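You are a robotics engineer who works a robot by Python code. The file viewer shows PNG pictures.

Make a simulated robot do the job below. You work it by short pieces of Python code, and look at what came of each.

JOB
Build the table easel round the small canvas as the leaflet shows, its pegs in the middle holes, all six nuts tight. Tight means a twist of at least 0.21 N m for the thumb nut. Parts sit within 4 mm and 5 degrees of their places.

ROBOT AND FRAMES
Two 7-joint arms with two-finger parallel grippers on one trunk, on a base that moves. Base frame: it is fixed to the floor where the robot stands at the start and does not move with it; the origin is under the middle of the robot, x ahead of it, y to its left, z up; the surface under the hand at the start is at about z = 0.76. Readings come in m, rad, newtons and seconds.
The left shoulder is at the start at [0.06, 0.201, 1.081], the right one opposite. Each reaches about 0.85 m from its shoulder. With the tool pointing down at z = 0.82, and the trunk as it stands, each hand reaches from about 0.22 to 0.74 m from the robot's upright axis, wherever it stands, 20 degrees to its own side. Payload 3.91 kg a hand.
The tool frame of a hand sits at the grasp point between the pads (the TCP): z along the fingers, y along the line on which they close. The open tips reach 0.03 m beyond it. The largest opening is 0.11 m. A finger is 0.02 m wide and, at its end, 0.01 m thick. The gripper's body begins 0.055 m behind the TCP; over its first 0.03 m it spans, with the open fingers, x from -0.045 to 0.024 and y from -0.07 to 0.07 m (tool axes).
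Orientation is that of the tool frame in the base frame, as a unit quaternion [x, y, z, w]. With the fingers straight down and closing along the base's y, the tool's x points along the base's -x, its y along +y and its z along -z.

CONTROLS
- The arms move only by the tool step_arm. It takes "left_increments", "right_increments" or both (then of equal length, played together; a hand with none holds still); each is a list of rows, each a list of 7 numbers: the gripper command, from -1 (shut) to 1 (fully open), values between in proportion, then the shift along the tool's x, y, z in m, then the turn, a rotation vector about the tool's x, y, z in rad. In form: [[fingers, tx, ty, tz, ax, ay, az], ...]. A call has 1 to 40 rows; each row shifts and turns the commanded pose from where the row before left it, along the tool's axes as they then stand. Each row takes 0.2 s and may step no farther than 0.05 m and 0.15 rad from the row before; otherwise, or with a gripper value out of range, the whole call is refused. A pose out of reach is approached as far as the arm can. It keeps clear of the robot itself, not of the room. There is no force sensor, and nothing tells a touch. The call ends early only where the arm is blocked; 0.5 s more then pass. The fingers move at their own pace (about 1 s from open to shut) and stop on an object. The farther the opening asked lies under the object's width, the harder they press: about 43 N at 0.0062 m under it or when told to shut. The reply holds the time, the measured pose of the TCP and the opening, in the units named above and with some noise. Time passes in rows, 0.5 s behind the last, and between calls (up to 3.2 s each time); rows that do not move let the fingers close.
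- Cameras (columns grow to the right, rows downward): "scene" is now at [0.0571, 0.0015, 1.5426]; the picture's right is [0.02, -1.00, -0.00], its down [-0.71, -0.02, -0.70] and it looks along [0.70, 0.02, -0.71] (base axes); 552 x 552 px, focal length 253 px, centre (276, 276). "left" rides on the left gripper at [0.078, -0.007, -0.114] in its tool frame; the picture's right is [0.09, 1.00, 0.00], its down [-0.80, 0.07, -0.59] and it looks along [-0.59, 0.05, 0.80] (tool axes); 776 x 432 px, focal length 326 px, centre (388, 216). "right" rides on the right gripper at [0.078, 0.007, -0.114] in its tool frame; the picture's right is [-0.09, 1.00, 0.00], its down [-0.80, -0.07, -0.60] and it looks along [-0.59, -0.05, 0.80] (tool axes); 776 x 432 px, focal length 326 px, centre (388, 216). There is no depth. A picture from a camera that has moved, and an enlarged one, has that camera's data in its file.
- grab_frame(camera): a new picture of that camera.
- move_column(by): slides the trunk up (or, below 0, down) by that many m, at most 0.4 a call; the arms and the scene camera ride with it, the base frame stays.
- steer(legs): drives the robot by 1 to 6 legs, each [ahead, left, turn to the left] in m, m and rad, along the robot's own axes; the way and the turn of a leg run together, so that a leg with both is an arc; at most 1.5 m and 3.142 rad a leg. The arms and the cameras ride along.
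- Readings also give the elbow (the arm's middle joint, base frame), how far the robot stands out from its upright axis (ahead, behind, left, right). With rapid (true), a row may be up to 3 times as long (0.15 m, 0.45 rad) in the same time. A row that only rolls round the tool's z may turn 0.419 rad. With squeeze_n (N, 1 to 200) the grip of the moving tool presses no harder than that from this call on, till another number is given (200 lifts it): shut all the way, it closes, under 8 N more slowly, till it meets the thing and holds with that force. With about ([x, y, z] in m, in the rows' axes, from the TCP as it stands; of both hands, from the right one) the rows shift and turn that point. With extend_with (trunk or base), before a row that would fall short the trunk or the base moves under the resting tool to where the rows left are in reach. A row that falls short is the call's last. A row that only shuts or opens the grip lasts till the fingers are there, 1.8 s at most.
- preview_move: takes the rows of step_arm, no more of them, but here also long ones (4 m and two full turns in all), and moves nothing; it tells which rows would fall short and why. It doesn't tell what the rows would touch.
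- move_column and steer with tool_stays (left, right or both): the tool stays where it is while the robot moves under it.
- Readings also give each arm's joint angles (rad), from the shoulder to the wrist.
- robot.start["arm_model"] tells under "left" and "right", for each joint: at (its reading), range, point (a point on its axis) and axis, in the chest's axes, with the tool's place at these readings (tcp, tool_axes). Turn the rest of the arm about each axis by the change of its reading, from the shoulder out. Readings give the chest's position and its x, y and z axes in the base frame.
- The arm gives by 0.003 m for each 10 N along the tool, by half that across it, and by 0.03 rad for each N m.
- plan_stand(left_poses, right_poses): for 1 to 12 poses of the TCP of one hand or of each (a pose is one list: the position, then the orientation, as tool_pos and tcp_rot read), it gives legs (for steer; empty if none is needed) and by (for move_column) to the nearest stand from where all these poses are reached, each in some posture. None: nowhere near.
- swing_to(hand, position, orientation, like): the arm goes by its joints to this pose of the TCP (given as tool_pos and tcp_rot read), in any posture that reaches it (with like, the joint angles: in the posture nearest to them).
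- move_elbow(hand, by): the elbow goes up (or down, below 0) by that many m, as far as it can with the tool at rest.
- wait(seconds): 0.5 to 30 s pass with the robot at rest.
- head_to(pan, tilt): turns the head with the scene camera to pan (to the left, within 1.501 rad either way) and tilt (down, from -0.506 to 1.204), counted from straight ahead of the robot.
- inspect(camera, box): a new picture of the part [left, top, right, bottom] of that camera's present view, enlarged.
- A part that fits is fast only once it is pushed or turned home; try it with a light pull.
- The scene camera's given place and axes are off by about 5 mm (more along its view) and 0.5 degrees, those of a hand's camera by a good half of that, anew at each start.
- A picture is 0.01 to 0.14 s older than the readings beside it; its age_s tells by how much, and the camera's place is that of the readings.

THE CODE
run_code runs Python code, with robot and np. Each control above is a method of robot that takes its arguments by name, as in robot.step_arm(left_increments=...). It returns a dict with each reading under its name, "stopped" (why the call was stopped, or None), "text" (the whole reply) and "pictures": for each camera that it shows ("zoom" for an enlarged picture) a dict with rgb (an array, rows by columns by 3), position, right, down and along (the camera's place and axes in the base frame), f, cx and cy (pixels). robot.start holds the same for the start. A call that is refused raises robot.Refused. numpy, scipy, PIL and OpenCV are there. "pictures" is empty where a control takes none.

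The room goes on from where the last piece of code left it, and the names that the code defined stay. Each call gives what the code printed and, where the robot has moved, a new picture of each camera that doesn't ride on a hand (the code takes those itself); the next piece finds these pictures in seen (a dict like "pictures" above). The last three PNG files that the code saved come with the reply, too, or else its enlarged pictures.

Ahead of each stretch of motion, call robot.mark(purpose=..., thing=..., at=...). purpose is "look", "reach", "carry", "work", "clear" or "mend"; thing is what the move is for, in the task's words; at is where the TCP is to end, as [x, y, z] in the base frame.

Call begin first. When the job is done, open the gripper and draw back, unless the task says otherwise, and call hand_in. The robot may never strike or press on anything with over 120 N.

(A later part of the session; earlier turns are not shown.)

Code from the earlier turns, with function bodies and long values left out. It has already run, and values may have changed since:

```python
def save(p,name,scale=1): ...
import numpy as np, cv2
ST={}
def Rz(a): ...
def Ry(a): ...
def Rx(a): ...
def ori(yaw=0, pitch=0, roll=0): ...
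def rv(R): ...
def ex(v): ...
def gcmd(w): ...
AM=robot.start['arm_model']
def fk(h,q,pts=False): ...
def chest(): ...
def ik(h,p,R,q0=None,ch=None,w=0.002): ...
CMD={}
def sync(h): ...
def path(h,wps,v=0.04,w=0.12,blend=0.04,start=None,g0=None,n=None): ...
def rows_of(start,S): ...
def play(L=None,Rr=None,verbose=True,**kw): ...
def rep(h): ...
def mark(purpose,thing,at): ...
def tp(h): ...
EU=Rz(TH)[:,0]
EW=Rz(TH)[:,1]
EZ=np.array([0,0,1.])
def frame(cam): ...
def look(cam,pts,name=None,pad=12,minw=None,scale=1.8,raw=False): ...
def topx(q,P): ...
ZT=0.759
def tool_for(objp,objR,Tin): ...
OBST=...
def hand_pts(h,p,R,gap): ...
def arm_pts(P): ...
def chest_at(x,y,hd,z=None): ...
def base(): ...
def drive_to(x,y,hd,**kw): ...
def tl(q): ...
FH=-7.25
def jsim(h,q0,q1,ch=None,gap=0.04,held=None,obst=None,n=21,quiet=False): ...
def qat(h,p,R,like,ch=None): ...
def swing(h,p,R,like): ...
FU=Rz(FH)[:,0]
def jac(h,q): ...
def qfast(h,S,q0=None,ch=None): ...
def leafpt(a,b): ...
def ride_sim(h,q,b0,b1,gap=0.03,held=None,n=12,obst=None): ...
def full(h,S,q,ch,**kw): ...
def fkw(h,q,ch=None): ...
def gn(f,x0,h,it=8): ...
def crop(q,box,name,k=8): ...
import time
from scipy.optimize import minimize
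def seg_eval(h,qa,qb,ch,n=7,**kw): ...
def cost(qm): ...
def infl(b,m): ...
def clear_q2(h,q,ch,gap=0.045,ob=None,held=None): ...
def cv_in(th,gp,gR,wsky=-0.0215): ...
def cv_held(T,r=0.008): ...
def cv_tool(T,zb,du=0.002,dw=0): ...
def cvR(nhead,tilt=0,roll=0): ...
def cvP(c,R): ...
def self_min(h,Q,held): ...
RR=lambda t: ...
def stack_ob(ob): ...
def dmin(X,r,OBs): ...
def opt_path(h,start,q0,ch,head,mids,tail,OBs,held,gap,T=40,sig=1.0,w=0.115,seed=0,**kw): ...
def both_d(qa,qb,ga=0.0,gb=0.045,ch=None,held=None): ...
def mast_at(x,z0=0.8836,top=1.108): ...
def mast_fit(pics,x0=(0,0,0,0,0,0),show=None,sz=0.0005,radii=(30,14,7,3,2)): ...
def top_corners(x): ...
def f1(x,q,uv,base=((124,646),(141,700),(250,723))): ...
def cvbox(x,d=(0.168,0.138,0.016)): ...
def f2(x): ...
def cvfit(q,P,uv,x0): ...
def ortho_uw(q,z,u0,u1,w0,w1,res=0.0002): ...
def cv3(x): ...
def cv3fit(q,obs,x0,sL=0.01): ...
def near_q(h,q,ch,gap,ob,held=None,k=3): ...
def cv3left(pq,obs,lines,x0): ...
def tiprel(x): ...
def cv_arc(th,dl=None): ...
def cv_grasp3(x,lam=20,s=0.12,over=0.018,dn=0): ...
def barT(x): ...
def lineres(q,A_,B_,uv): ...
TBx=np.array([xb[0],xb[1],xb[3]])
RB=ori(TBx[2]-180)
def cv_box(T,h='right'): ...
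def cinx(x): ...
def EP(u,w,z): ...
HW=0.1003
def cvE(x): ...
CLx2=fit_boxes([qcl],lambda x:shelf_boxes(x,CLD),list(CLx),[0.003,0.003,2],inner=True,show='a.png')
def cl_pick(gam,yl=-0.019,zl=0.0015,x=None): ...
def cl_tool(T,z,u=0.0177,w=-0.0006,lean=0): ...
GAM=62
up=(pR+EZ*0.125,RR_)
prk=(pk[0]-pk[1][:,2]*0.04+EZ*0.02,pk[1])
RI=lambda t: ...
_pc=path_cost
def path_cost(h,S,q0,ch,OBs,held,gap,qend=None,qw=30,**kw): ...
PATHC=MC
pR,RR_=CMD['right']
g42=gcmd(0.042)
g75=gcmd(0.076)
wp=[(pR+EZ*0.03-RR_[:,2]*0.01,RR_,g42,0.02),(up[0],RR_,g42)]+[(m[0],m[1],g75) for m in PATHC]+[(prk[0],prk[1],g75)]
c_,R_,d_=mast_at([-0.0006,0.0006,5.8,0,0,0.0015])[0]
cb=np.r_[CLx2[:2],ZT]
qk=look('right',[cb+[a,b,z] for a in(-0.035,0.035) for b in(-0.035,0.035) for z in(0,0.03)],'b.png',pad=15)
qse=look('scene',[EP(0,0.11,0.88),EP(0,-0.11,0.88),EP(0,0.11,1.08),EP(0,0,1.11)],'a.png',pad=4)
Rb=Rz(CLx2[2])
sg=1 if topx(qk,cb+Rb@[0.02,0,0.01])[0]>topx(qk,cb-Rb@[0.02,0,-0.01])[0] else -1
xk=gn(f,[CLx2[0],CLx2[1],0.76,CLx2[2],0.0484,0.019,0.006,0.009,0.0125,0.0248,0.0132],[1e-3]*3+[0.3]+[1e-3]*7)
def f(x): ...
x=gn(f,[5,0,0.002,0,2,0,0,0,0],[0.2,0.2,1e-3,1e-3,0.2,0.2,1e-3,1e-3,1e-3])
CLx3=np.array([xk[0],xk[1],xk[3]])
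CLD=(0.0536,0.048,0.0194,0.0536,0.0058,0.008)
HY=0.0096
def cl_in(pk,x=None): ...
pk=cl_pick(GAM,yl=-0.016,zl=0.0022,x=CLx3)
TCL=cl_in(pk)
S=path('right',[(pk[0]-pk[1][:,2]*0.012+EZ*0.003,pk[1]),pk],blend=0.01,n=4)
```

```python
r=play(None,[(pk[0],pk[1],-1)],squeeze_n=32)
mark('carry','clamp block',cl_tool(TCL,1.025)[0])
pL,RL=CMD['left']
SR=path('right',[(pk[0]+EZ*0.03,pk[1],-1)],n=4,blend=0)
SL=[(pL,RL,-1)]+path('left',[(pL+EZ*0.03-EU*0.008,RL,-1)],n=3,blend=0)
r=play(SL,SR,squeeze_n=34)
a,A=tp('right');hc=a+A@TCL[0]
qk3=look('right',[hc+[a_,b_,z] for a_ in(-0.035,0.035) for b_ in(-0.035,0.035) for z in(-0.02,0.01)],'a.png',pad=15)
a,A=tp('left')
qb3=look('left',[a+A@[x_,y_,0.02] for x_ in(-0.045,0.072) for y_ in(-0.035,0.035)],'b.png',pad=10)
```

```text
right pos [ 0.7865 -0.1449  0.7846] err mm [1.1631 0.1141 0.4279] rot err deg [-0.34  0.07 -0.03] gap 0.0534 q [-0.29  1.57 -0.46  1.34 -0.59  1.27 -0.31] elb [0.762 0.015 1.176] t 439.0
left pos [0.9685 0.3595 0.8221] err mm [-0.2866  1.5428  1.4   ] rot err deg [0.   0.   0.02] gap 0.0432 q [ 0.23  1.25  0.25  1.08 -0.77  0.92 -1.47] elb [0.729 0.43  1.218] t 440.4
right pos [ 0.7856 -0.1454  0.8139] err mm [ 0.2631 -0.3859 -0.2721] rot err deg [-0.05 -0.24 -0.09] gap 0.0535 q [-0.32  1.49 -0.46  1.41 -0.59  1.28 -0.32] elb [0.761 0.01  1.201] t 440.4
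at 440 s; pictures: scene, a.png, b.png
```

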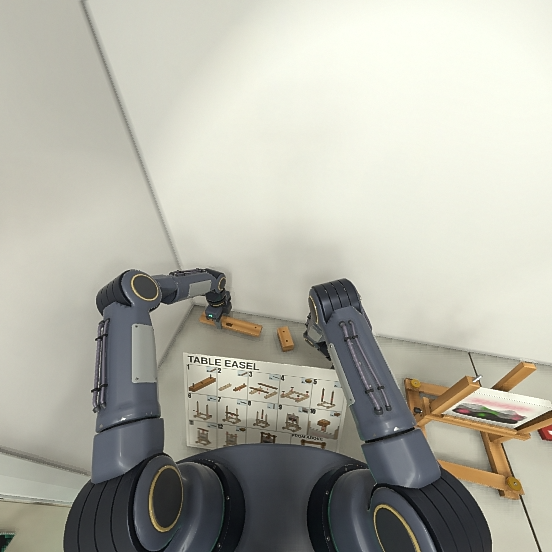

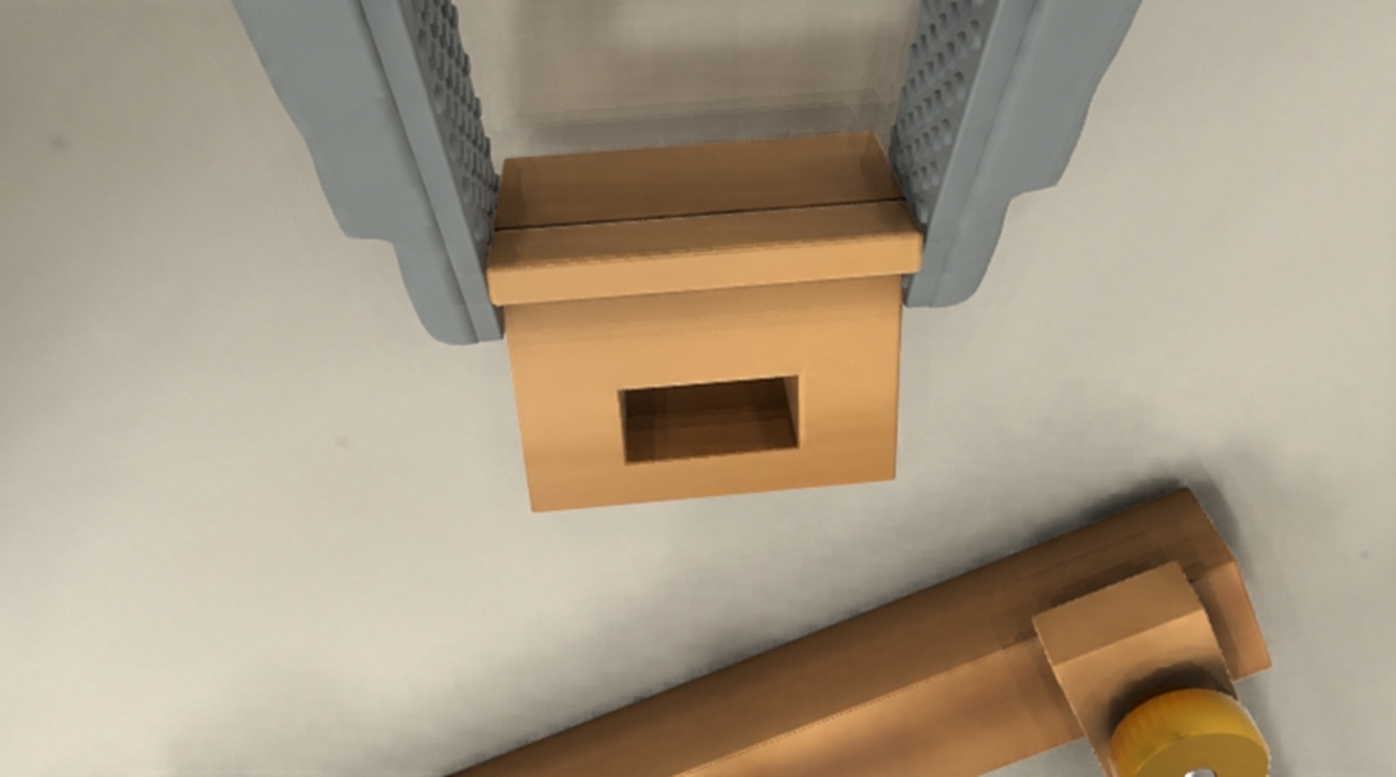

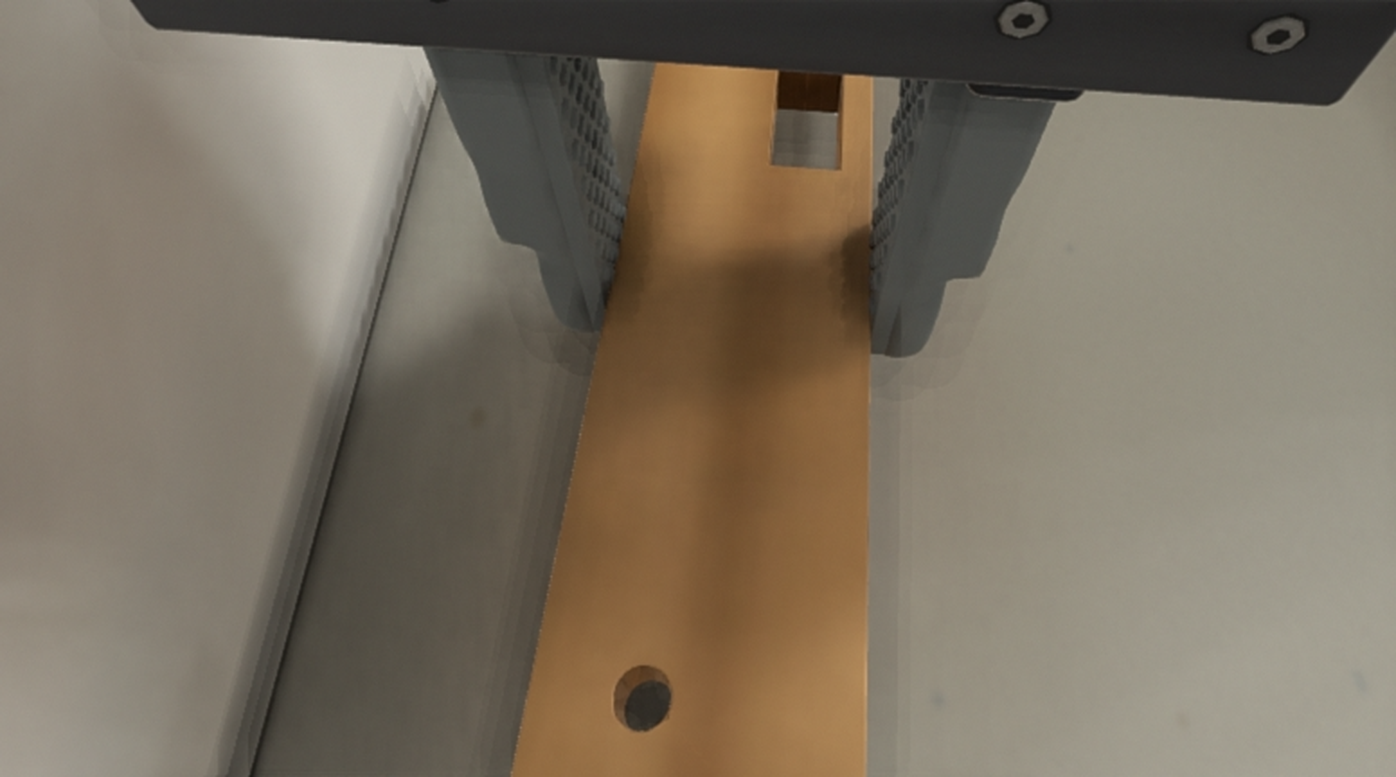

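```python
def clamp_in_hand(t,obs,T0):
    Lh,Wd,H,lw,lh,hl,hw=0.0268,0.048,0.0194,0.0058,0.008,0.0253,0.0135
    K={'b0':(-Lh,-Wd/2,0),'b1':(Lh,-Wd/2,0),'t0':(-Lh,-Wd/2,H),'t1':(Lh,-Wd/2,H),'f0':(-Lh,-Wd/2,H+lh),'f1':(Lh,-Wd/2,H+lh),'l0':(-Lh,-Wd/2+lw,H+lh),'l1':(Lh,-Wd/2+lw,H+lh),'r0':(-Lh,Wd/2,H),'r1':(Lh,Wd/2,H),'h0':(-hl/2,HY-hw/2,H),'h1':(hl/2,HY-hw/2,H),'h2':(hl/2,HY+hw/2,H),'h3':(-hl/2,HY+hw/2,H)}
    TT=lambda x:(T0[0]+x[:3],ex(np.radians(x[3:6])+1e-12)@T0[1])
    def f(x):
        T=TT(x);return np.r_[np.ravel([np.ravel(topx(t,T[0]+T[1]@(np.array(K[k])*[-1,1,1]-[0,HY,H])))-uv for k,uv in obs.items()]),x[3]/0.2,x[5]/0.2]
    x=gn(f,np.zeros(6),[1e-3]*3+[0.3]*3);print('clamp',(x[:3]*1000).round(2),x[3:].round(2),np.abs(f(x)).max().round(1));return TT(x)
TCL2=clamp_in_hand(tl(qk3),dict(b0=(504,159),b1=(875,132),t0=(494,230),t1=(903,199),f0=(488,267),f1=(921,231),l0=(492,306),l1=(920,270),r0=(532,512),r1=(896,479),h0=(617,389),h1=(799,374),h2=(799,448),h3=(625,464)),TCL)
tb=tl(qb3);TB0=(np.array([-0.033,0,0.0185]),RB.T@Rz(TBx[2]));print(TB0[1].round(2))
def f(x):
    c=TB0[0]+x[:3];R=ex(np.radians(x[3:6])+1e-12)@TB0[1];r=[]
    for P,uv in(((0.01245,0.0095-0.00655,0),(771,165)),((0.01245,0.0095+0.00655,0),(841,169)),((-0.01245,0.0095-0.00655,-x[6]),(777,109)),((-0.01245,0.0095+0.00655,-x[6]),(838,112)),((0.1,-0.007,0),(643,698))): r+=list(np.ravel(topx(tb,c+R@P))-uv)
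    for sg_,uvs in((-1,[(657,64),(512,775)]),(1,[(872,76),(866,775)])):
        for uv in uvs: r.append(lineres(tb,c+R@[-0.02,sg_*0.02195,0],c+R@[0.11,sg_*0.02195,0],uv))
    return np.r_[r,x[3]/0.2]
x=gn(f,[0]*6+[0.0125],[1e-3]*3+[0.3]*3+[1e-3]);print((x[:3]*1000).round(2),x[3:6].round(2),x[6],f(x).round(1),gn.sd.round(4))
TBI=(TB0[0]+x[:3],ex(np.radians(x[3:6]))@TB0[1])   # centre of the bar's top face
```

```text
clamp [-0.59  0.04 -0.08] [ 0.07 -0.36 -0.15] 2.8
[[ 1.  0.  0.]
 [ 0. -1.  0.]
 [ 0.  0. -1.]]
[-0.76 -0.29 -0.03] [0.03 0.09 0.42] 0.01313230593302019 [-1.1 -0.2 -0.4  1.   0.1 -0.6  0.5  0.8  0.3 -0.4  1.4  0.1 -1.6 -0.3  0.1] [0.0001 0.0001 0.0003 0.1934 0.3287 0.0619 0.0004]
at 440 s; pictures: none, as the robot has not moved
```

```python
TH_B=0.0128
def bar_tool(T,zb,u=0,w=0,yaw=0,roll=0):
    """zb: underside; u,w: middle between the two holes"""
    R=Rz(FH+yaw)@Rx(roll)@Rz(-90);return tool_for(EP(u,w,zb)+R@[0,0.007,TH_B],R,T)
print(bar_tool(TBI,1.0725))
CLH=[tuple(TCL2[0]+TCL2[1]@[a_,b_-HY,-0.0097])+(0.012,) for a_ in(-0.017,0,0.017) for b_ in(-0.014,0,0.014)]
BRH=[tuple(TBI[0]+TBI[1]@[a_,b_,-0.0064])+(0.0064,) for a_ in np.linspace(-0.115,0.115,15) for b_ in(-0.0155,0,0.0155)]
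c_,R_,d_=mast_at([-0.0006,0.0006,6.0,0,0,0.0015])[0];OBST['mast']=(c_,R_,np.array(d_)/2);OBST.pop('clamp',None)
OBST['canvas']=(EP(0.0055,0,0.953),Rz(FH)@Ry(3),np.array([0.008,0.084,0.0693]))
def mgn(h,q): rg=np.array(AM[h]['range']);return np.minimum(q-rg[:,0],rg[:,1]-q).min()
def qik(h,p,R,like,ch):
    q,e1,e2,P=ik(h,p,R,like,ch);return q,e1
for stn in((0.11,-0.30,-8),(0.12,-0.35,-8),(0.08,-0.35,-8),(0.12,-0.35,-15),(0.13,-0.39,-8),(0.09,-0.39,0)):
    chx=chest_at(*stn);print(stn,'leg',np.round([np.hypot(stn[0]-a_,stn[1]-b_) for a_,b_ in((0.43,-0.45),(0.40,-0.57))],3))
    for nm,h,(p_,R_),like in(('clampHi','right',cl_tool(TCL2,1.115,0.041,lean=4),[0.46,1.7,0.9,1.85,-0.85,-1.7,-1.3]),('clampLo','right',cl_tool(TCL2,1.024),[0.46,1.78,0.78,1.78,-0.93,-1.72,-1.26]),('barHi','left',bar_tool(TBI,1.125,0.024),[-0.7,0.6,0,0.9,0,1.7,2.5]),('barLo','left',bar_tool(TBI,1.0725),[-0.7,0.6,0,0.9,0,1.7,2.5])):
        q_,e1=qik(h,p_,R_,like,chx);print('    ',nm,q_.round(2),'err',round(e1*1000,1),'mg',round(mgn(h,q_),2))
```

```text
(array([ 0.676 , -0.4311,  1.1037]), array([[-0.119 , -0.9929, -0.0002],
       [-0.9929,  0.119 ,  0.0017],
       [-0.0017,  0.0004, -1.    ]]))
(0.11, -0.3, -8) leg [0.353 0.396]
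     clampHi [ 0.43  1.61  1.01  1.88 -0.66 -1.59 -1.39] err 0.0 mg 0.41
     clampLo [ 0.46  1.77  0.79  1.76 -0.92 -1.7  -1.25] err 0.0 mg 0.29
     barHi [-0.54  1.21 -0.12  0.37 -0.2   1.73  2.07] err 0.1 mg 0.27
     barLo [-0.55  1.09 -0.09  0.77 -0.23  1.46  2.13] err 0.0 mg 0.55
(0.12, -0.35, -8) leg [0.326 0.356]
     clampHi [ 0.3   1.68  1.03  1.84 -0.66 -1.67 -1.46] err 0.0 mg 0.34
     clampLo [ 0.34  1.86  0.82  1.72 -0.91 -1.75 -1.33] err 0.0 mg 0.2
     barHi [-0.5   1.   -0.1   0.73 -0.23  1.57  2.05] err 0.0 mg 0.44
     barLo [-0.5   0.94 -0.09  1.01 -0.25  1.36  2.11] err 0.0 mg 0.65
(0.08, -0.35, -8) leg [0.364 0.388]
     clampHi [ 0.28  1.67  1.04  1.7  -0.63 -1.57 -1.4 ] err 0.0 mg 0.39
     clampLo [ 0.31  1.85  0.86  1.59 -0.87 -1.66 -1.25] err 0.0 mg 0.21
     barHi [-0.45  1.19 -0.13  0.35 -0.21  1.74  1.97] err 0.1 mg 0.27
     barLo [-0.46  1.06 -0.1   0.77 -0.24  1.46  2.04] err 0.0 mg 0.55
(0.12, -0.35, -15) leg [0.326 0.356]
     clampHi [ 0.17  1.73  1.04  1.75 -0.65 -1.6  -1.43] err 0.0 mg 0.33
     clampLo [ 0.22  1.9   0.85  1.63 -0.9  -1.68 -1.29] err 0.0 mg 0.16
     barHi [-0.42  0.86 -0.12  0.92 -0.24  1.49  2.08] err 0.0 mg 0.51
     barLo [-0.42  0.82 -0.12  1.16 -0.25  1.3   2.13] err 0.0 mg 0.71
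(0.13, -0.39, -8) leg [0.306 0.324]
     clampHi [ 0.19  1.74  1.04  1.79 -0.66 -1.72 -1.51] err 0.0 mg 0.28
     clampLo [ 0.24  1.92  0.86  1.67 -0.9  -1.8  -1.38] err 0.0 mg 0.14
     barHi [-0.46  0.87 -0.09  0.93 -0.25  1.49  2.03] err 0.0 mg 0.52
     barLo [-0.46  0.83 -0.09  1.17 -0.27  1.29  2.08] err 0.0 mg 0.71
(0.09, -0.39, 0) leg [0.345 0.358]
     clampHi [ 0.33  1.67  1.05  1.77 -0.64 -1.7  -1.48] err 0.0 mg 0.31
     clampLo [ 0.37  1.85  0.86  1.65 -0.87 -1.78 -1.34] err 0.0 mg 0.21
     barHi [-0.52  1.24 -0.12  0.3  -0.2   1.76  1.9 ] err 0.1 mg 0.24
     barLo [-0.52  1.09 -0.07  0.75 -0.25  1.47  1.98] err 0.0 mg 0.54
at 440 s; pictures: none, as the robot has not moved
```

```python
STC=(0.125,-0.315,-8);chC=chest_at(*STC);b0=base();print(b0)
qR=np.array(ST['right_joint angles']);ch=chest()
preC=cl_tool(TCL2,1.135,-0.03,lean=4);qpre=qat('right',*preC,[0.43,1.6,0.98,1.9,-0.68,-1.6,-1.4],chC);print(qpre.round(2),preC[0])
OBk=[k for k in OBST if k in('leaflet','prop','wallB','wallL','table','postL','postR','studML','studMR','mast','shelf2','holder','canvas','fr0','fr1','fr2','fr3')]
OBs=stack_ob([OBST[k] for k in OBk]);Hx,Hr=hand_pts('right',np.zeros(3),np.eye(3),0.054);Hx=np.vstack([Hx,np.array(CLH)[:,:3]]);Hr=np.r_[Hr,np.array(CLH)[:,3]]
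def cq(q,chx,h='right',Hx=Hx,Hr=Hr):
    c,Cm=chx;p,R,P=fk(h,q,True);p=Cm@p+c;R=Cm@R;P=P@Cm.T+c;Xa,ra=arm_pts(P);X=np.vstack([Xa,p+Hx@R.T]);r=np.r_[ra,Hr]
    BD=stack_ob([(c+Cm@[0,0,-0.15],Cm,np.array([0.18,0.13,0.13])),(c+Cm@[-0.05,0,0.25],Cm,np.array([0.13,0.09,0.32]))])
    return min(dmin(X,r,OBs).min(),dmin(X[7:],r[7:],BD).min()),p
chs=[chest_at(*(np.array(b0)*(1-t)+np.array(STC)*t)) for t in np.linspace(0,1,11)]
def seg2(qa,qb,chx,n):
    o=[cq(qa*(1-t)+qb*t,chx) for t in np.linspace(0,1,n)];T=np.array([x[1] for x in o]);d=T[-1]-T[0];L=np.linalg.norm(d);t=np.clip((T-T[0])@d/L**2,0,1)
    return np.array([x[0] for x in o]),np.linalg.norm(T-T[0]-t[:,None]*d,axis=1).max(),min(T[0,2],T[-1,2])-T[:,2].min(),np.linalg.norm(np.diff(T,axis=0),axis=1).sum()
def cost(qr,v=False):
    a=seg2(qR,qr,ch,6);rd=np.array([cq(qr,c_)[0] for c_ in chs]);b=seg2(qr,qpre,chC,11)
    if v: print(qr.round(2),fkw('right',qr,ch)[0].round(2),fkw('right',qr,ch)[1][:,2].round(2),'\n  ',(a[0]*1000).round(),np.round(a[1:],3),'\n  ',(rd*1000).round(),'\n  ',(b[0]*1000).round(),np.round(b[1:],3))
    return 3000*(np.sum(np.clip(0.045-a[0][1:],0,None)**2)+np.sum(np.clip(0.065-rd,0,None)**2)+np.sum(np.clip(0.06-b[0][:-1],0,None)**2))+a[3]+b[3]+0.15*(np.abs(qr-qR).sum()+np.abs(qpre-qr).sum())+300*(max(b[1]-0.15,0)**2+max(b[2]-0.03,0)**2)+30*max(0.45-qr[5],0)**2
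res_=[]
for x0 in([-0.2,0.6,-0.1,1.3,-0.6,0.8,-0.6],[0.3,0.6,0.4,1.3,-0.6,0.6,-0.9],[-0.3,0.5,-0.3,1.7,-0.6,0.5,-0.6]):
    r_=minimize(cost,x0,method='Nelder-Mead',options=dict(maxfev=550,initial_simplex=np.vstack([x0,np.array(x0)+0.2*np.eye(7)])));print(round(r_.fun,2));cost(r_.x,True);res_.append(r_)
```

```text
(0.3749, 0.1008, np.float64(3.3804509912718568))
[ 0.37  1.63  1.    2.14 -0.68 -1.85 -1.58] [ 0.5964 -0.3876  1.1333]
2.38
[-0.32  0.31  0.44  1.96 -0.59  0.67 -0.33] [0.77 0.15 1.16] [ 0.35  0.37 -0.86] 
   [29. 43. 55. 57. 66. 91.] [0.068 0.    0.484] 
   [ 89.  79.  74.  74.  80.  92. 114. 104.  85.  94. 114.] 
   [114.  99. 105. 122. 119. 110. 100.  90.  79.  65.  57.] [0.154 0.02  0.391]
2.38
[-0.35  0.22  0.33  2.06 -0.59  0.45 -0.42] [0.78 0.14 1.17] [ 0.44  0.46 -0.77] 
   [ 29.  43.  59.  61.  77. 106.] [0.069 0.    0.482] 
   [104.  93.  85.  81.  83.  96. 109.  96.  74.  84. 109.] 
   [109.  92.  95. 115. 111. 100.  92.  84.  74.  65.  57.] [0.152 0.012 0.37 ]
2.49
[-0.32 -0.11  0.11  2.16 -0.59  0.44 -0.58] [0.8  0.01 1.22] [ 0.66  0.33 -0.67] 
   [ 29.  65.  82.  96. 124. 123.] [0.065 0.    0.46 ] 
   [123. 123. 123. 123. 123.  87.  65.  79. 106. 110. 115.] 
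   [115. 101.  91.  60.  70.  92.  99.  89.  78.  66.  57.] [0.141 0.    0.412]
at 440 s; pictures: none, as the robot has not moved
```

```python
qL=np.array(ST['left_joint angles']);pL,RL=CMD['left'];rideL=(np.array([0.78,0.40,1.13]),ori(4))
SLr=path('left',[(pL+EZ*0.06-EU*0.05-EW*0.01,RL),((0.82,0.37,1.02),ori(-55)),rideL],w=0.125)
qLr=full('left',SLr,qL,ch,gap=0.044,held=BRH);ride_sim('left',qLr,b0,STC,0.044,BRH)
p_,R_,P=fk('left',qLr,True);Xa,ra=arm_pts(P);Xh,rh=hand_pts('left',p_,R_,0.044);XL=np.vstack([Xa[7:],Xh,p_+np.array(BRH)[:,:3]@R_.T]);rL=np.r_[ra[7:],rh,np.array(BRH)[:,3]]
def cq(q,chx,h='right',Hx=Hx,Hr=Hr):
    c,Cm=chx;p,R,P=fk(h,q,True);Xa,ra=arm_pts(P);X=np.vstack([Xa,p+Hx@R.T]);r=np.r_[ra,Hr]
    dl=(np.linalg.norm(X[7::2,None]-XL[None,::2],axis=2)-r[7::2,None]-rL[None,::2]).min()-0.02;X=X@Cm.T+c
    BD=stack_ob([(c+Cm@[0,0,-0.15],Cm,np.array([0.18,0.13,0.13])),(c+Cm@[-0.05,0,0.25],Cm,np.array([0.13,0.09,0.32]))])
    return min(dmin(X,r,OBs).min(),dmin(X[7:],r[7:],BD).min(),dl),Cm@p+c
preC=cl_tool(TCL2,1.155,-0.02,lean=14);qpre=qat('right',*preC,[0.43,1.5,1.0,2.0,-0.6,-1.5,-1.45],chC);print(qpre.round(2),preC[0])
res2=[]
for x0 in([-0.2,0.2,0.1,1.9,-0.6,0.5,-0.6],[0.2,0.3,0.4,1.8,-0.6,0.5,-0.9],res_[2].x):
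    r_=minimize(cost,x0,method='Nelder-Mead',options=dict(maxfev=450,initial_simplex=np.vstack([x0,np.array(x0)+0.2*np.eye(7)])));print(round(r_.fun,2));cost(r_.x,True);res2.append(r_)
```

```text
left n 19 ik err 0.0 q end [ 0.04  0.22  0.03  1.76 -0.39  1.19  0.15] min margin [2.02 0.84 2.31 0.86 2.09 0.82 1.55] elb [0.491 0.424 1.451] | near: {'arm-wallL': (40, 3), 'arm-wallB': (38, 0), 'hand-wallB': (34, 0), 'hand-table': (40, 0), 'held-leaflet': (42, 12), 'held-table': (38, 0)}
      alt end [ 0.03  0.22  0.03  1.76 -0.39  1.19  0.15] max dq [0.01 0.11 0.02 0.13 0.04 0.04 0.11]
left ride near: {}
[ 0.33  1.54  1.18  2.18 -0.35 -1.84 -1.63] [ 0.6067 -0.3889  1.1615]
2.43
[-0.09  0.04  0.38  2.03 -0.35  0.49 -0.91] [0.82 0.06 1.22] [ 0.55  0.43 -0.72] 
   [ 29.  44.  76.  93. 123. 127.] [0.069 0.    0.481] 
   [127. 127. 127. 127. 127. 121.  81.  65.  84. 107. 108.] 
   [108. 100.  72.  64.  79.  62.  60.  76.  77.  66.  56.] [0.132 0.    0.346]
2.43
[-0.04  0.04  0.43  2.01 -0.35  0.54 -0.58] [0.82 0.06 1.22] [ 0.53  0.41 -0.74] 
   [ 29.  44.  74.  93. 123. 128.] [0.067 0.    0.478] 
   [128. 128. 128. 128. 128. 119.  80.  65.  85. 107. 104.] 
   [104.  99.  70.  60.  76.  61.  60.  77.  79.  67.  56.] [0.131 0.    0.346]
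2.42
[ 0.11  0.08  0.63  1.95 -0.36  0.87 -1.47] [0.78 0.04 1.2 ] [ 0.33  0.29 -0.9 ] 
   [ 29.  44.  60.  71.  92. 132.] [0.06  0.    0.451] 
   [132. 121. 112. 119. 130.  87.  65.  65.  95. 129. 121.] 
   [121. 120.  79.  70.  78.  61.  61.  81.  86.  71.  56.] [0.135 0.    0.38 ]
at 440 s; pictures: none, as the robot has not moved
```

```python
qr_=res2[2].x;pr,Rr=fkw('right',qr_,ch)
print(jsim('right',qR,qr_,ch,gap=0.054,held=CLH))
try:
    r=swing('right',pr,Rr,qr_)
    mark('carry','top bar',bar_tool(TBI,1.0725)[0])
    r=play(SLr,None)
except robot.Refused as e_: print('refused',e_)
qRn=np.array(ST['right_joint angles']);qLn=np.array(ST['left_joint angles'])
ride_sim('right',qRn,base(),STC,0.054,CLH);ride_sim('left',qLn,base(),STC,0.044,BRH)
cost(qRn,True)
```

```text
right swing mid [ 0.823 -0.02   0.964] zmin 0.815 | near: {'hand-prop': (60, 8), 'hand-table': (35, 0), 'held-table': (29, 0)}
0.028968089066207247
right pos [0.7839 0.0419 1.1967] err mm [ 0.2912 -0.3075  0.0263] rot err deg [-0.19  0.09  0.17] gap 0.0535 q [-0.    0.08  0.51  1.95 -0.35  0.87 -1.49] elb [ 0.479 -0.212  1.458] t 444.2
left pos [0.7802 0.4014 1.1297] err mm [ 0.2  1.4 -0.3] rot err deg [-0.1  -0.35  0.13] gap 0.0432 q [ 0.02  0.22  0.01  1.76 -0.38  1.18  0.14] elb [0.486 0.423 1.451] t 448.6
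right ride near: {}
left ride near: {}
[-0.    0.08  0.51  1.94 -0.35  0.87 -1.48] [0.79 0.04 1.2 ] [ 0.33  0.29 -0.9 ] 
   [ 29.  49.  64.  74.  92. 131.] [0.059 0.    0.449] 
   [131. 121. 113. 119. 129.  86.  63.  64.  94. 127. 119.] 
   [119. 118.  74.  64.  74.  55.  53.  72.  84.  69.  56.] [0.142 0.007 0.396]
at 449 s; pictures: scene
```

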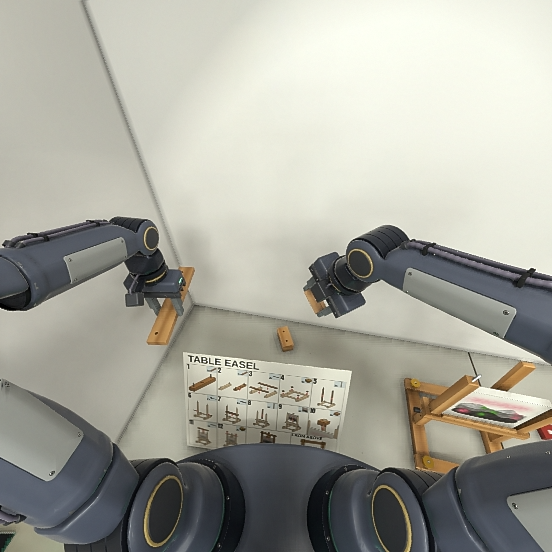

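```python
mark('carry','clamp block',cl_tool(TCL2,1.025)[0])
r=drive_to(*STC)
print(base(),r['stopped']);sync('left');sync('right');rep('left');rep('right')
qe=look('scene',[EP(0,0.15,0.86),EP(0,-0.15,0.86),EP(0,0.11,1.12),EP(0.03,0,1.12)],'a.png',pad=4)
```

```text
base [0.124, -0.3161, -0.136] None [0.467, 0.287, 0.381, 0.39]
(0.124, -0.3161, np.float64(-7.792226013779197)) None
left pos [ 0.5815 -0.0997  1.1295] err mm [0. 0. 0.] rot err deg [0. 0. 0.] gap 0.0432 q [ 0.02  0.22  0.01  1.76 -0.38  1.18  0.14] elb [ 0.297 -0.021  1.453] t 451.5
right pos [ 0.5156 -0.4521  1.1966] err mm [0. 0. 0.] rot err deg [0. 0. 0.] gap 0.0535 q [-0.    0.09  0.51  1.94 -0.35  0.87 -1.48] elb [ 0.168 -0.644  1.456] t 451.5
at 452 s; pictures: scene, a.png
```

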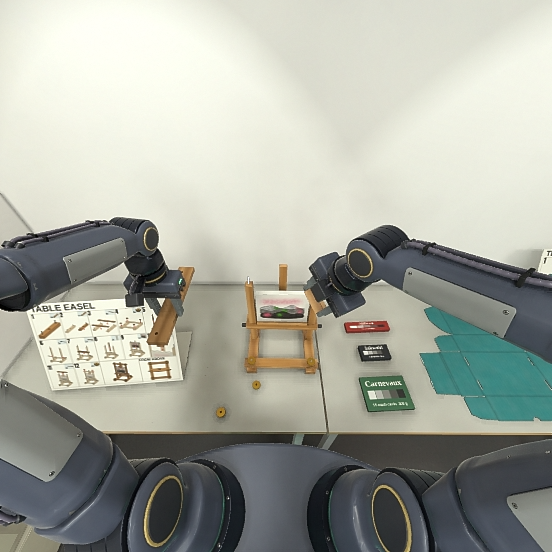

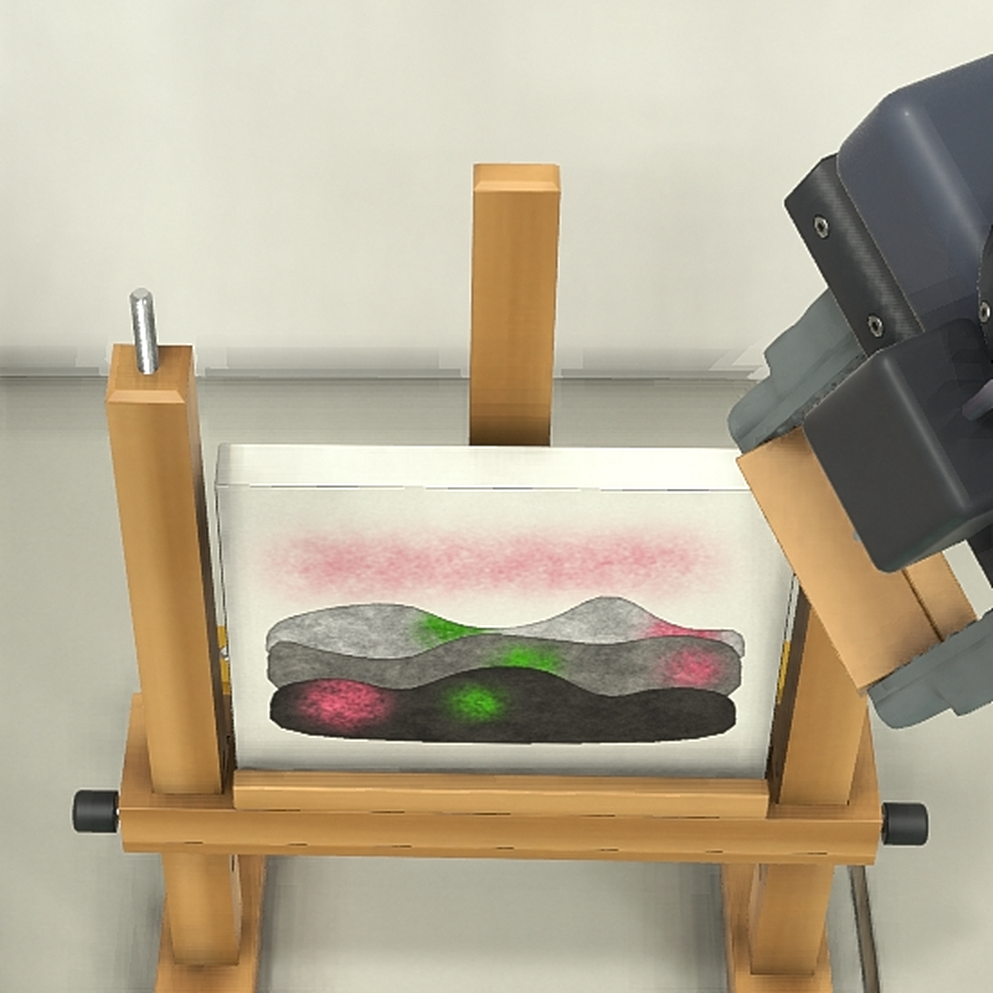

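```python
ql_=look('scene',[leafpt(0.0,0.0),leafpt(0.42,0.297)] if False else [np.array([0.56,-0.055,0.76]),np.array([0.715,-0.055,1.02]),np.array([0.60,0.2,0.82])],'a.png',pad=4)
ch=chest();qRn=np.array(ST['right_joint angles'])
qpre=qat('right',*preC,qpre,ch);print(qpre.round(2));jsim('right',qRn,qpre,ch,gap=0.054,held=CLH)
print([round(1000*both_d(np.array(ST['left_joint angles']),qRn*(1-t)+qpre*t,0.044,0.054)) for t in np.linspace(0,1,9)])
print([fkw('right',qRn*(1-t)+qpre*t,ch)[0].round(2).tolist() for t in np.linspace(0,1,9)])
```

```text
[ 0.34  1.54  1.18  2.19 -0.35 -1.85 -1.64]
right swing mid [ 0.59 -0.25  1.17] zmin 1.152 | near: {'held-mast0': (47, 20)}
[267, 202, 141, 97, 74, 57, 83, 133, 178]
[[0.51, -0.45, 1.2], [0.55, -0.38, 1.17], [0.57, -0.32, 1.15], [0.58, -0.28, 1.16], [0.59, -0.25, 1.17], [0.6, -0.25, 1.19], [0.61, -0.28, 1.2], [0.61, -0.33, 1.19], [0.61, -0.39, 1.16]]
at 452 s; pictures: a.png
```

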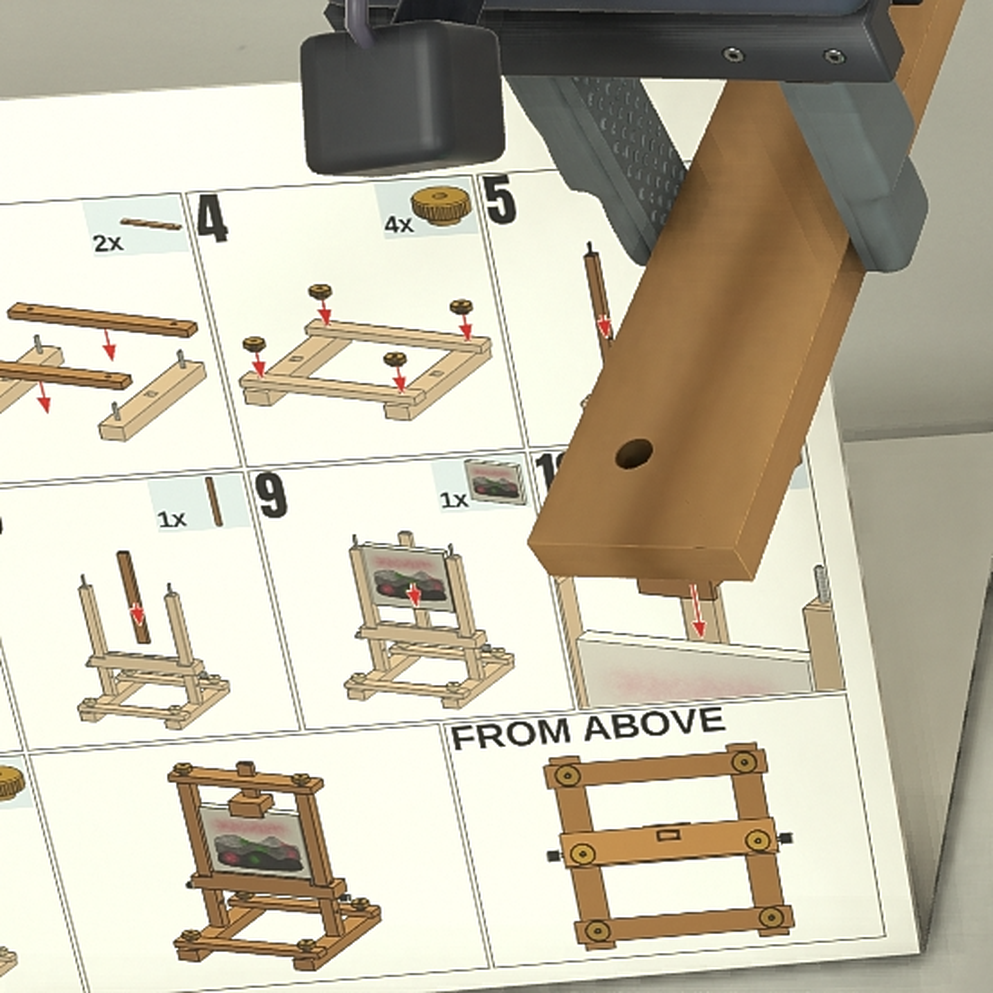

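```python
r=swing('right',*preC,qpre)
pr_=frame('right');save(pr_,'b.png',1.6)
qe=look('scene',[EP(0,0.13,0.95),EP(0,-0.13,0.95),EP(0,0.11,1.12),EP(0.0,0,1.19)],'a.png',pad=4)
```

```text
Traceback (most recent call last):
  File "code254", line 2, in <module>
    r=swing('right',*preC,qpre)
  File "code84", line 22, in swing
    r=upd(robot.swing_to(hand=h,position=[float(v) for v in p],orientation=[float(v) for v in quat(R)],like=[float(v) for v in like]))
          ~~~~~~~~~~~~~~^^^^^^^^^^^^^^^^^^^^^^^^^^^^^^^^^^^^^^^^^^^^^^^^^^^^^^^^^^^^^^^^^^^^^^^^^^^^^^^^^^^^^^^^^^^^^^^^^^^^^^^^^^^^^
Refused: it found no way there; nothing moved
at 452 s; pictures: scene
```

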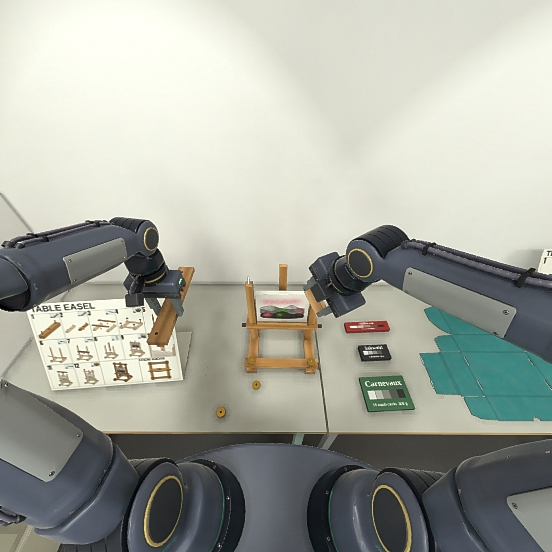

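```python
chC=chest();qLn=np.array(ST['left_joint angles'])
p_,R_,P=fk('left',qLn,True);Xa,ra=arm_pts(P);Xh,rh=hand_pts('left',p_,R_,0.044);XL=np.vstack([Xa[7:],Xh,p_+np.array(BRH)[:,:3]@R_.T]);rL=np.r_[ra[7:],rh,np.array(BRH)[:,3]]+0.05
hiC=cl_tool(TCL2,1.122,0.041,lean=4);loC=cl_tool(TCL2,1.024)
OBs2=stack_ob([OBST[k] for k in OBk if k!='mast']+[OBST['mast']])
def cart_from(qm):
    pm,Rm=fkw('right',qm,chC)
    return path('right',[(hiC[0]-FU*0.02+EZ*0.02,ex(0.15*rv(Rm@hiC[1].T))@hiC[1]),hiC],start=(pm,Rm),w=0.125)
def cost(qm,v=False):
    a=seg2(qRn,qm,chC,7);S=cart_from(qm)
    c1=_pc('right',S,qm,chC,OBs2,CLH,0.054,need=0.045,ends=(0.045,0.005),ramp=3,verbose=v,mg=0.28);q_=path_cost.q
    Q,E=qfast('right',path('right',[loC],start=hiC,n=3),q_,chC);m=mgn('right',Q[-1])
    if v: print(qm.round(2),fkw('right',qm,chC)[0].round(2),fkw('right',qm,chC)[1][:,2].round(2),(a[0]*1000).round(),np.round(a[1:],3),'lo',Q[-1].round(2))
    return 3e4*np.sum(np.clip(0.06-a[0],0,None)**2)+10*a[3]+1.0*np.abs(qm-qRn).sum()+3000*(max(a[1]-0.09,0)**2+max(a[2]-0.02,0)**2)+c1+400*max(0.25-m,0)**2+100*max(qm[5]+0.5,0)**2
res3=[];t0=time.time()
for x0 in(qRn*0.35+qpre*0.65,np.array([0.5,0.9,0.9,2.0,-0.35,-0.8,-1.5])):
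    r_=minimize(cost,x0,method='Nelder-Mead',options=dict(maxfev=330,initial_simplex=np.vstack([x0,np.array(x0)+0.2*np.eye(7)])));print(round(r_.fun,2),time.time()-t0);cost(r_.x,True);res3.append(r_)
```

```text
13.15 23.761679887771606
n 10 clear [87 75 68 64 69 69 52 30 16 12] body 114.0 margin 0.35 q end [ 0.39  1.61  1.01  1.93 -0.65 -1.66 -1.44]
[ 0.3   0.93  1.01  1.94 -0.51 -0.9  -1.7 ] [ 0.66 -0.31  1.29] [0.73 0.55 0.4 ] [117. 105.  70.  60.  60.  63.  83.] [0.07  0.01  0.285] lo [ 0.43  1.79  0.77  1.8  -0.92 -1.76 -1.29]
12.74 46.40442705154419
n 9 clear [76 68 65 67 71 56 32 17 12] body 114.0 margin 0.35 q end [ 0.39  1.61  1.01  1.93 -0.65 -1.66 -1.44]
[ 0.33  0.97  1.06  1.94 -0.42 -0.91 -1.67] [ 0.67 -0.33  1.28] [0.79 0.49 0.37] [117. 106.  68.  60.  60.  71.  80.] [0.077 0.011 0.292] lo [ 0.43  1.79  0.77  1.8  -0.92 -1.77 -1.29]
at 452 s; pictures: none, as the robot has not moved
```

```python
qm=res3[1].x;pm,Rm=fkw('right',qm,chC);jsim('right',qRn,qm,chC,gap=0.054,held=CLH)
try: r=swing('right',pm,Rm,qm)
except robot.Refused as e_: print('refused',e_)
pr_=frame('right');save(pr_,'b.png',1.6)
qe=look('scene',[EP(0,0.13,0.95),EP(0,-0.13,0.95),EP(0,0.11,1.12),EP(0.0,0,1.15)],'a.png',pad=4)
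```

```text
right swing mid [ 0.615 -0.309  1.199] zmin 1.184 | near: {'held-studML': (56, 9)}
refused it found no way there; nothing moved
at 452 s; pictures: scene, b.png, a.png
```

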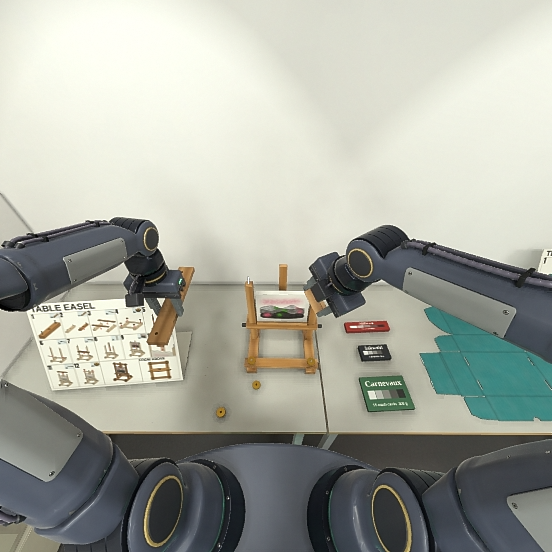

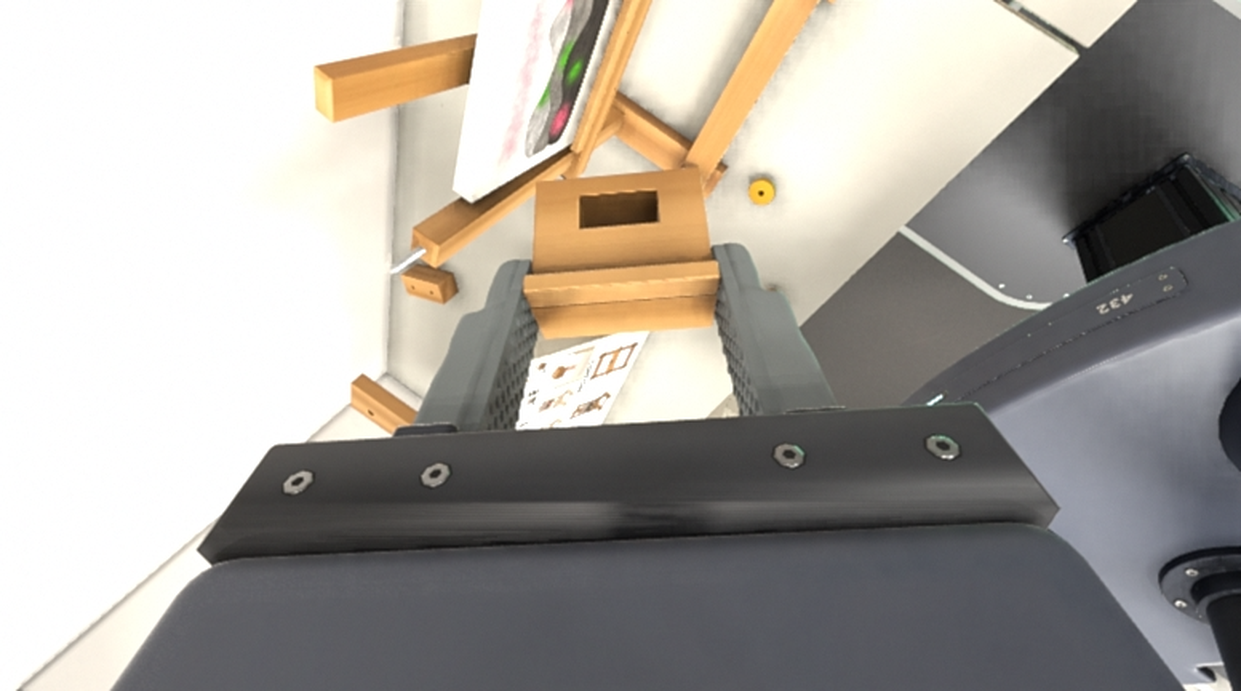

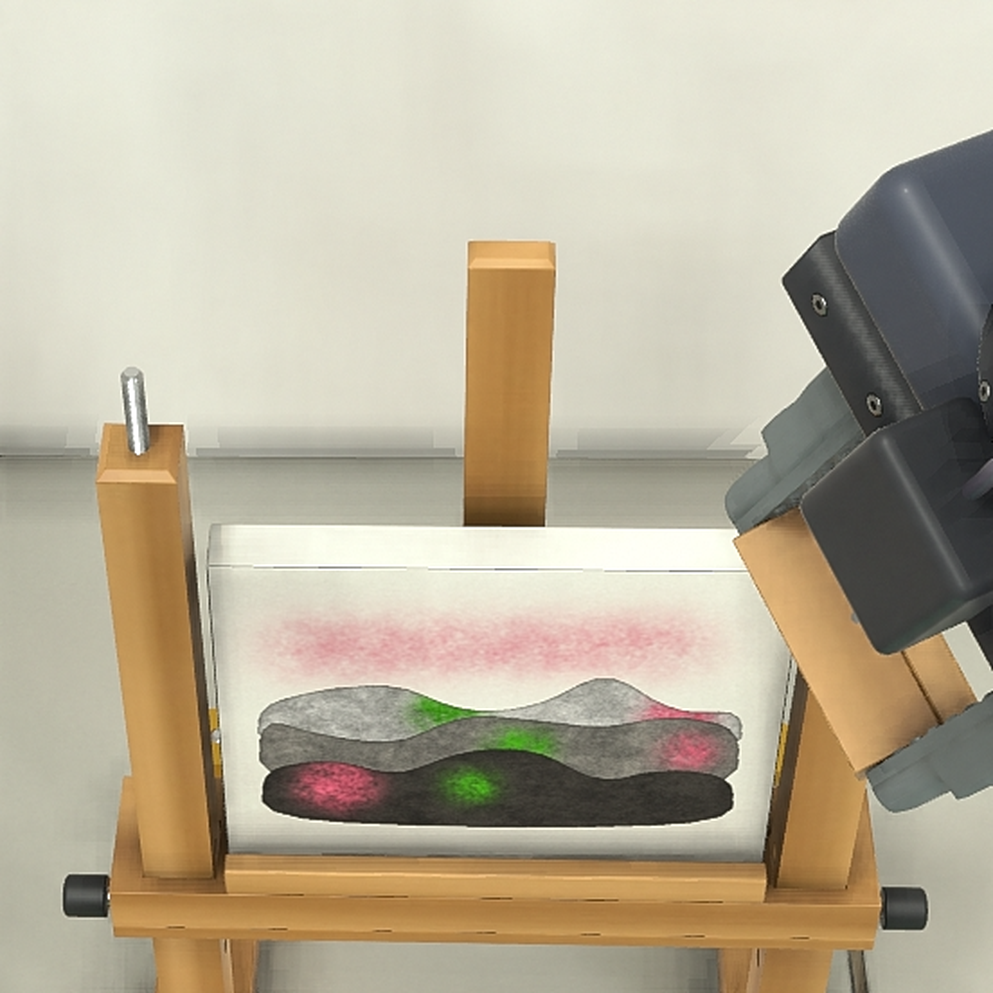

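```python
def minnorm_path(h,q0,q1,chx,step=0.115):
    """joint path toward q1 without any self-motion, sampled as rows"""
    q=np.array(q0,float);Qs=[q];N=200
    for i in range(N):
        dq=(np.array(q1)-q0)/N;x,R,J,P=jac(h,q);nv=np.linalg.svd(J)[2][-1];q=q+dq-nv*(nv@dq);Qs.append(q)
    Ps=[fkw(h,q_,chx) for q_ in Qs];s=np.r_[0,np.cumsum([max(np.linalg.norm(rv(b[1]@a[1].T))/step,np.linalg.norm(b[0]-a[0])/0.04) for a,b in zip(Ps,Ps[1:])])]
    n=int(np.ceil(s[-1]));idx=[int(np.argmin(np.abs(s-k*s[-1]/n))) for k in range(1,n+1)]
    return [Ps[i]+(-1,) for i in idx],np.array([Qs[i] for i in idx])
Sx,Qx=minnorm_path('right',qRn,qm,chC);print(len(Sx));print(Qx[::2].round(2),Qx[-1].round(2))
# shift by the model's offset at the start
p0m,R0m=fkw('right',qRn,chC);dP=CMD['right'][0]-p0m;dR=CMD['right'][1]@R0m.T;print(dP,np.degrees(rv(dR)))
Q,E=qfast('right',Sx,qRn,chC);print(Q[-1].round(2),np.abs(np.diff(Q,axis=0)).max(0).round(2))
S2=path('right',[(hiC[0]-FU*0.02+EZ*0.02,ex(0.15*rv(Sx[-1][1]@hiC[1].T))@hiC[1]),hiC],start=Sx[-1][:2],w=0.125)
Q2,E=qfast('right',S2+path('right',[loC],start=hiC),Q[-1],chC);print(Q2[len(S2)].round(2),Q2[-1].round(2))
pv=robot.preview_move(right_increments=rows_of(CMD['right'],Sx+S2+path('right',[loC],start=hiC)));print(pv['text'][:1500]);print({k:v for k,v in pv.items() if k not in('text','pictures')})
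```

```text
14
[[-0.01  0.16  0.52  1.94 -0.35  0.72 -1.51]
 [-0.    0.29  0.55  1.94 -0.33  0.43 -1.56]
 [ 0.03  0.42  0.61  1.94 -0.32  0.16 -1.61]
 [ 0.08  0.55  0.69  1.94 -0.33 -0.1  -1.63]
 [ 0.12  0.67  0.76  1.94 -0.37 -0.35 -1.63]
 [ 0.15  0.78  0.8   1.94 -0.4  -0.59 -1.62]
 [ 0.17  0.87  0.84  1.94 -0.42 -0.84 -1.6 ]] [ 0.17  0.92  0.85  1.94 -0.43 -0.95 -1.6 ]
[ 0.0016 -0.0017  0.0003] [-0.0232 -0.0107  0.1829]
[ 0.19  0.93  0.88  1.94 -0.43 -0.94 -1.62] [0.03 0.07 0.05 0.   0.02 0.14 0.03]
[ 0.33  1.52  0.93  1.93 -0.57 -1.72 -1.35] [ 0.35  1.72  0.7   1.8  -0.82 -1.85 -1.22]
every row is in reach
{'stopped': None, 'every row is in reach': ''}
at 452 s; pictures: scene
```

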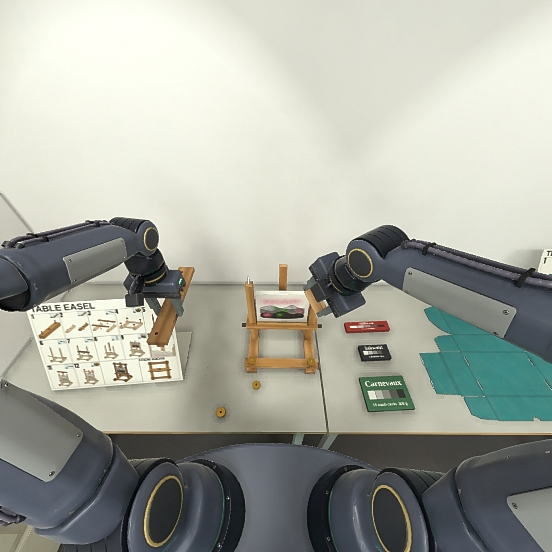

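```python
print([round(1000*cq(q_,chC)[0]) for q_ in Qx])
hiC=cl_tool(TCL2,1.124,0.041,lean=5)
S2=path('right',[(hiC[0]-FU*0.012+EZ*0.025,ex(0.15*rv(Sx[-1][1]@hiC[1].T))@hiC[1]),hiC],start=Sx[-1][:2],w=0.115)
r=play(None,Sx+S2)
qh=look('right',[EP(0.04,0.04,1.08),EP(0.04,-0.04,1.08),EP(0.0,0.04,1.14),EP(0.06,-0.04,1.14)],'b.png',pad=10)
qe=look('scene',[EP(0,0.12,1.0),EP(0,-0.12,1.0),EP(0,0.11,1.12),EP(0.05,0,1.15)],'a.png',pad=4)
```

```text
[113, 107, 87, 67, 54, 47, 51, 56, 52, 52, 54, 59, 67, 77]
right pos [ 0.6654 -0.3954  1.1233] err mm [-1.3778  1.1897  0.2149] rot err deg [ 0.27 -0.08 -0.15] gap 0.0535 q [ 0.29  1.47  0.9   1.95 -0.49 -1.76 -1.3 ] elb [ 0.464 -0.67   1.142] t 457.0
at 457 s; pictures: scene, b.png, a.png
```

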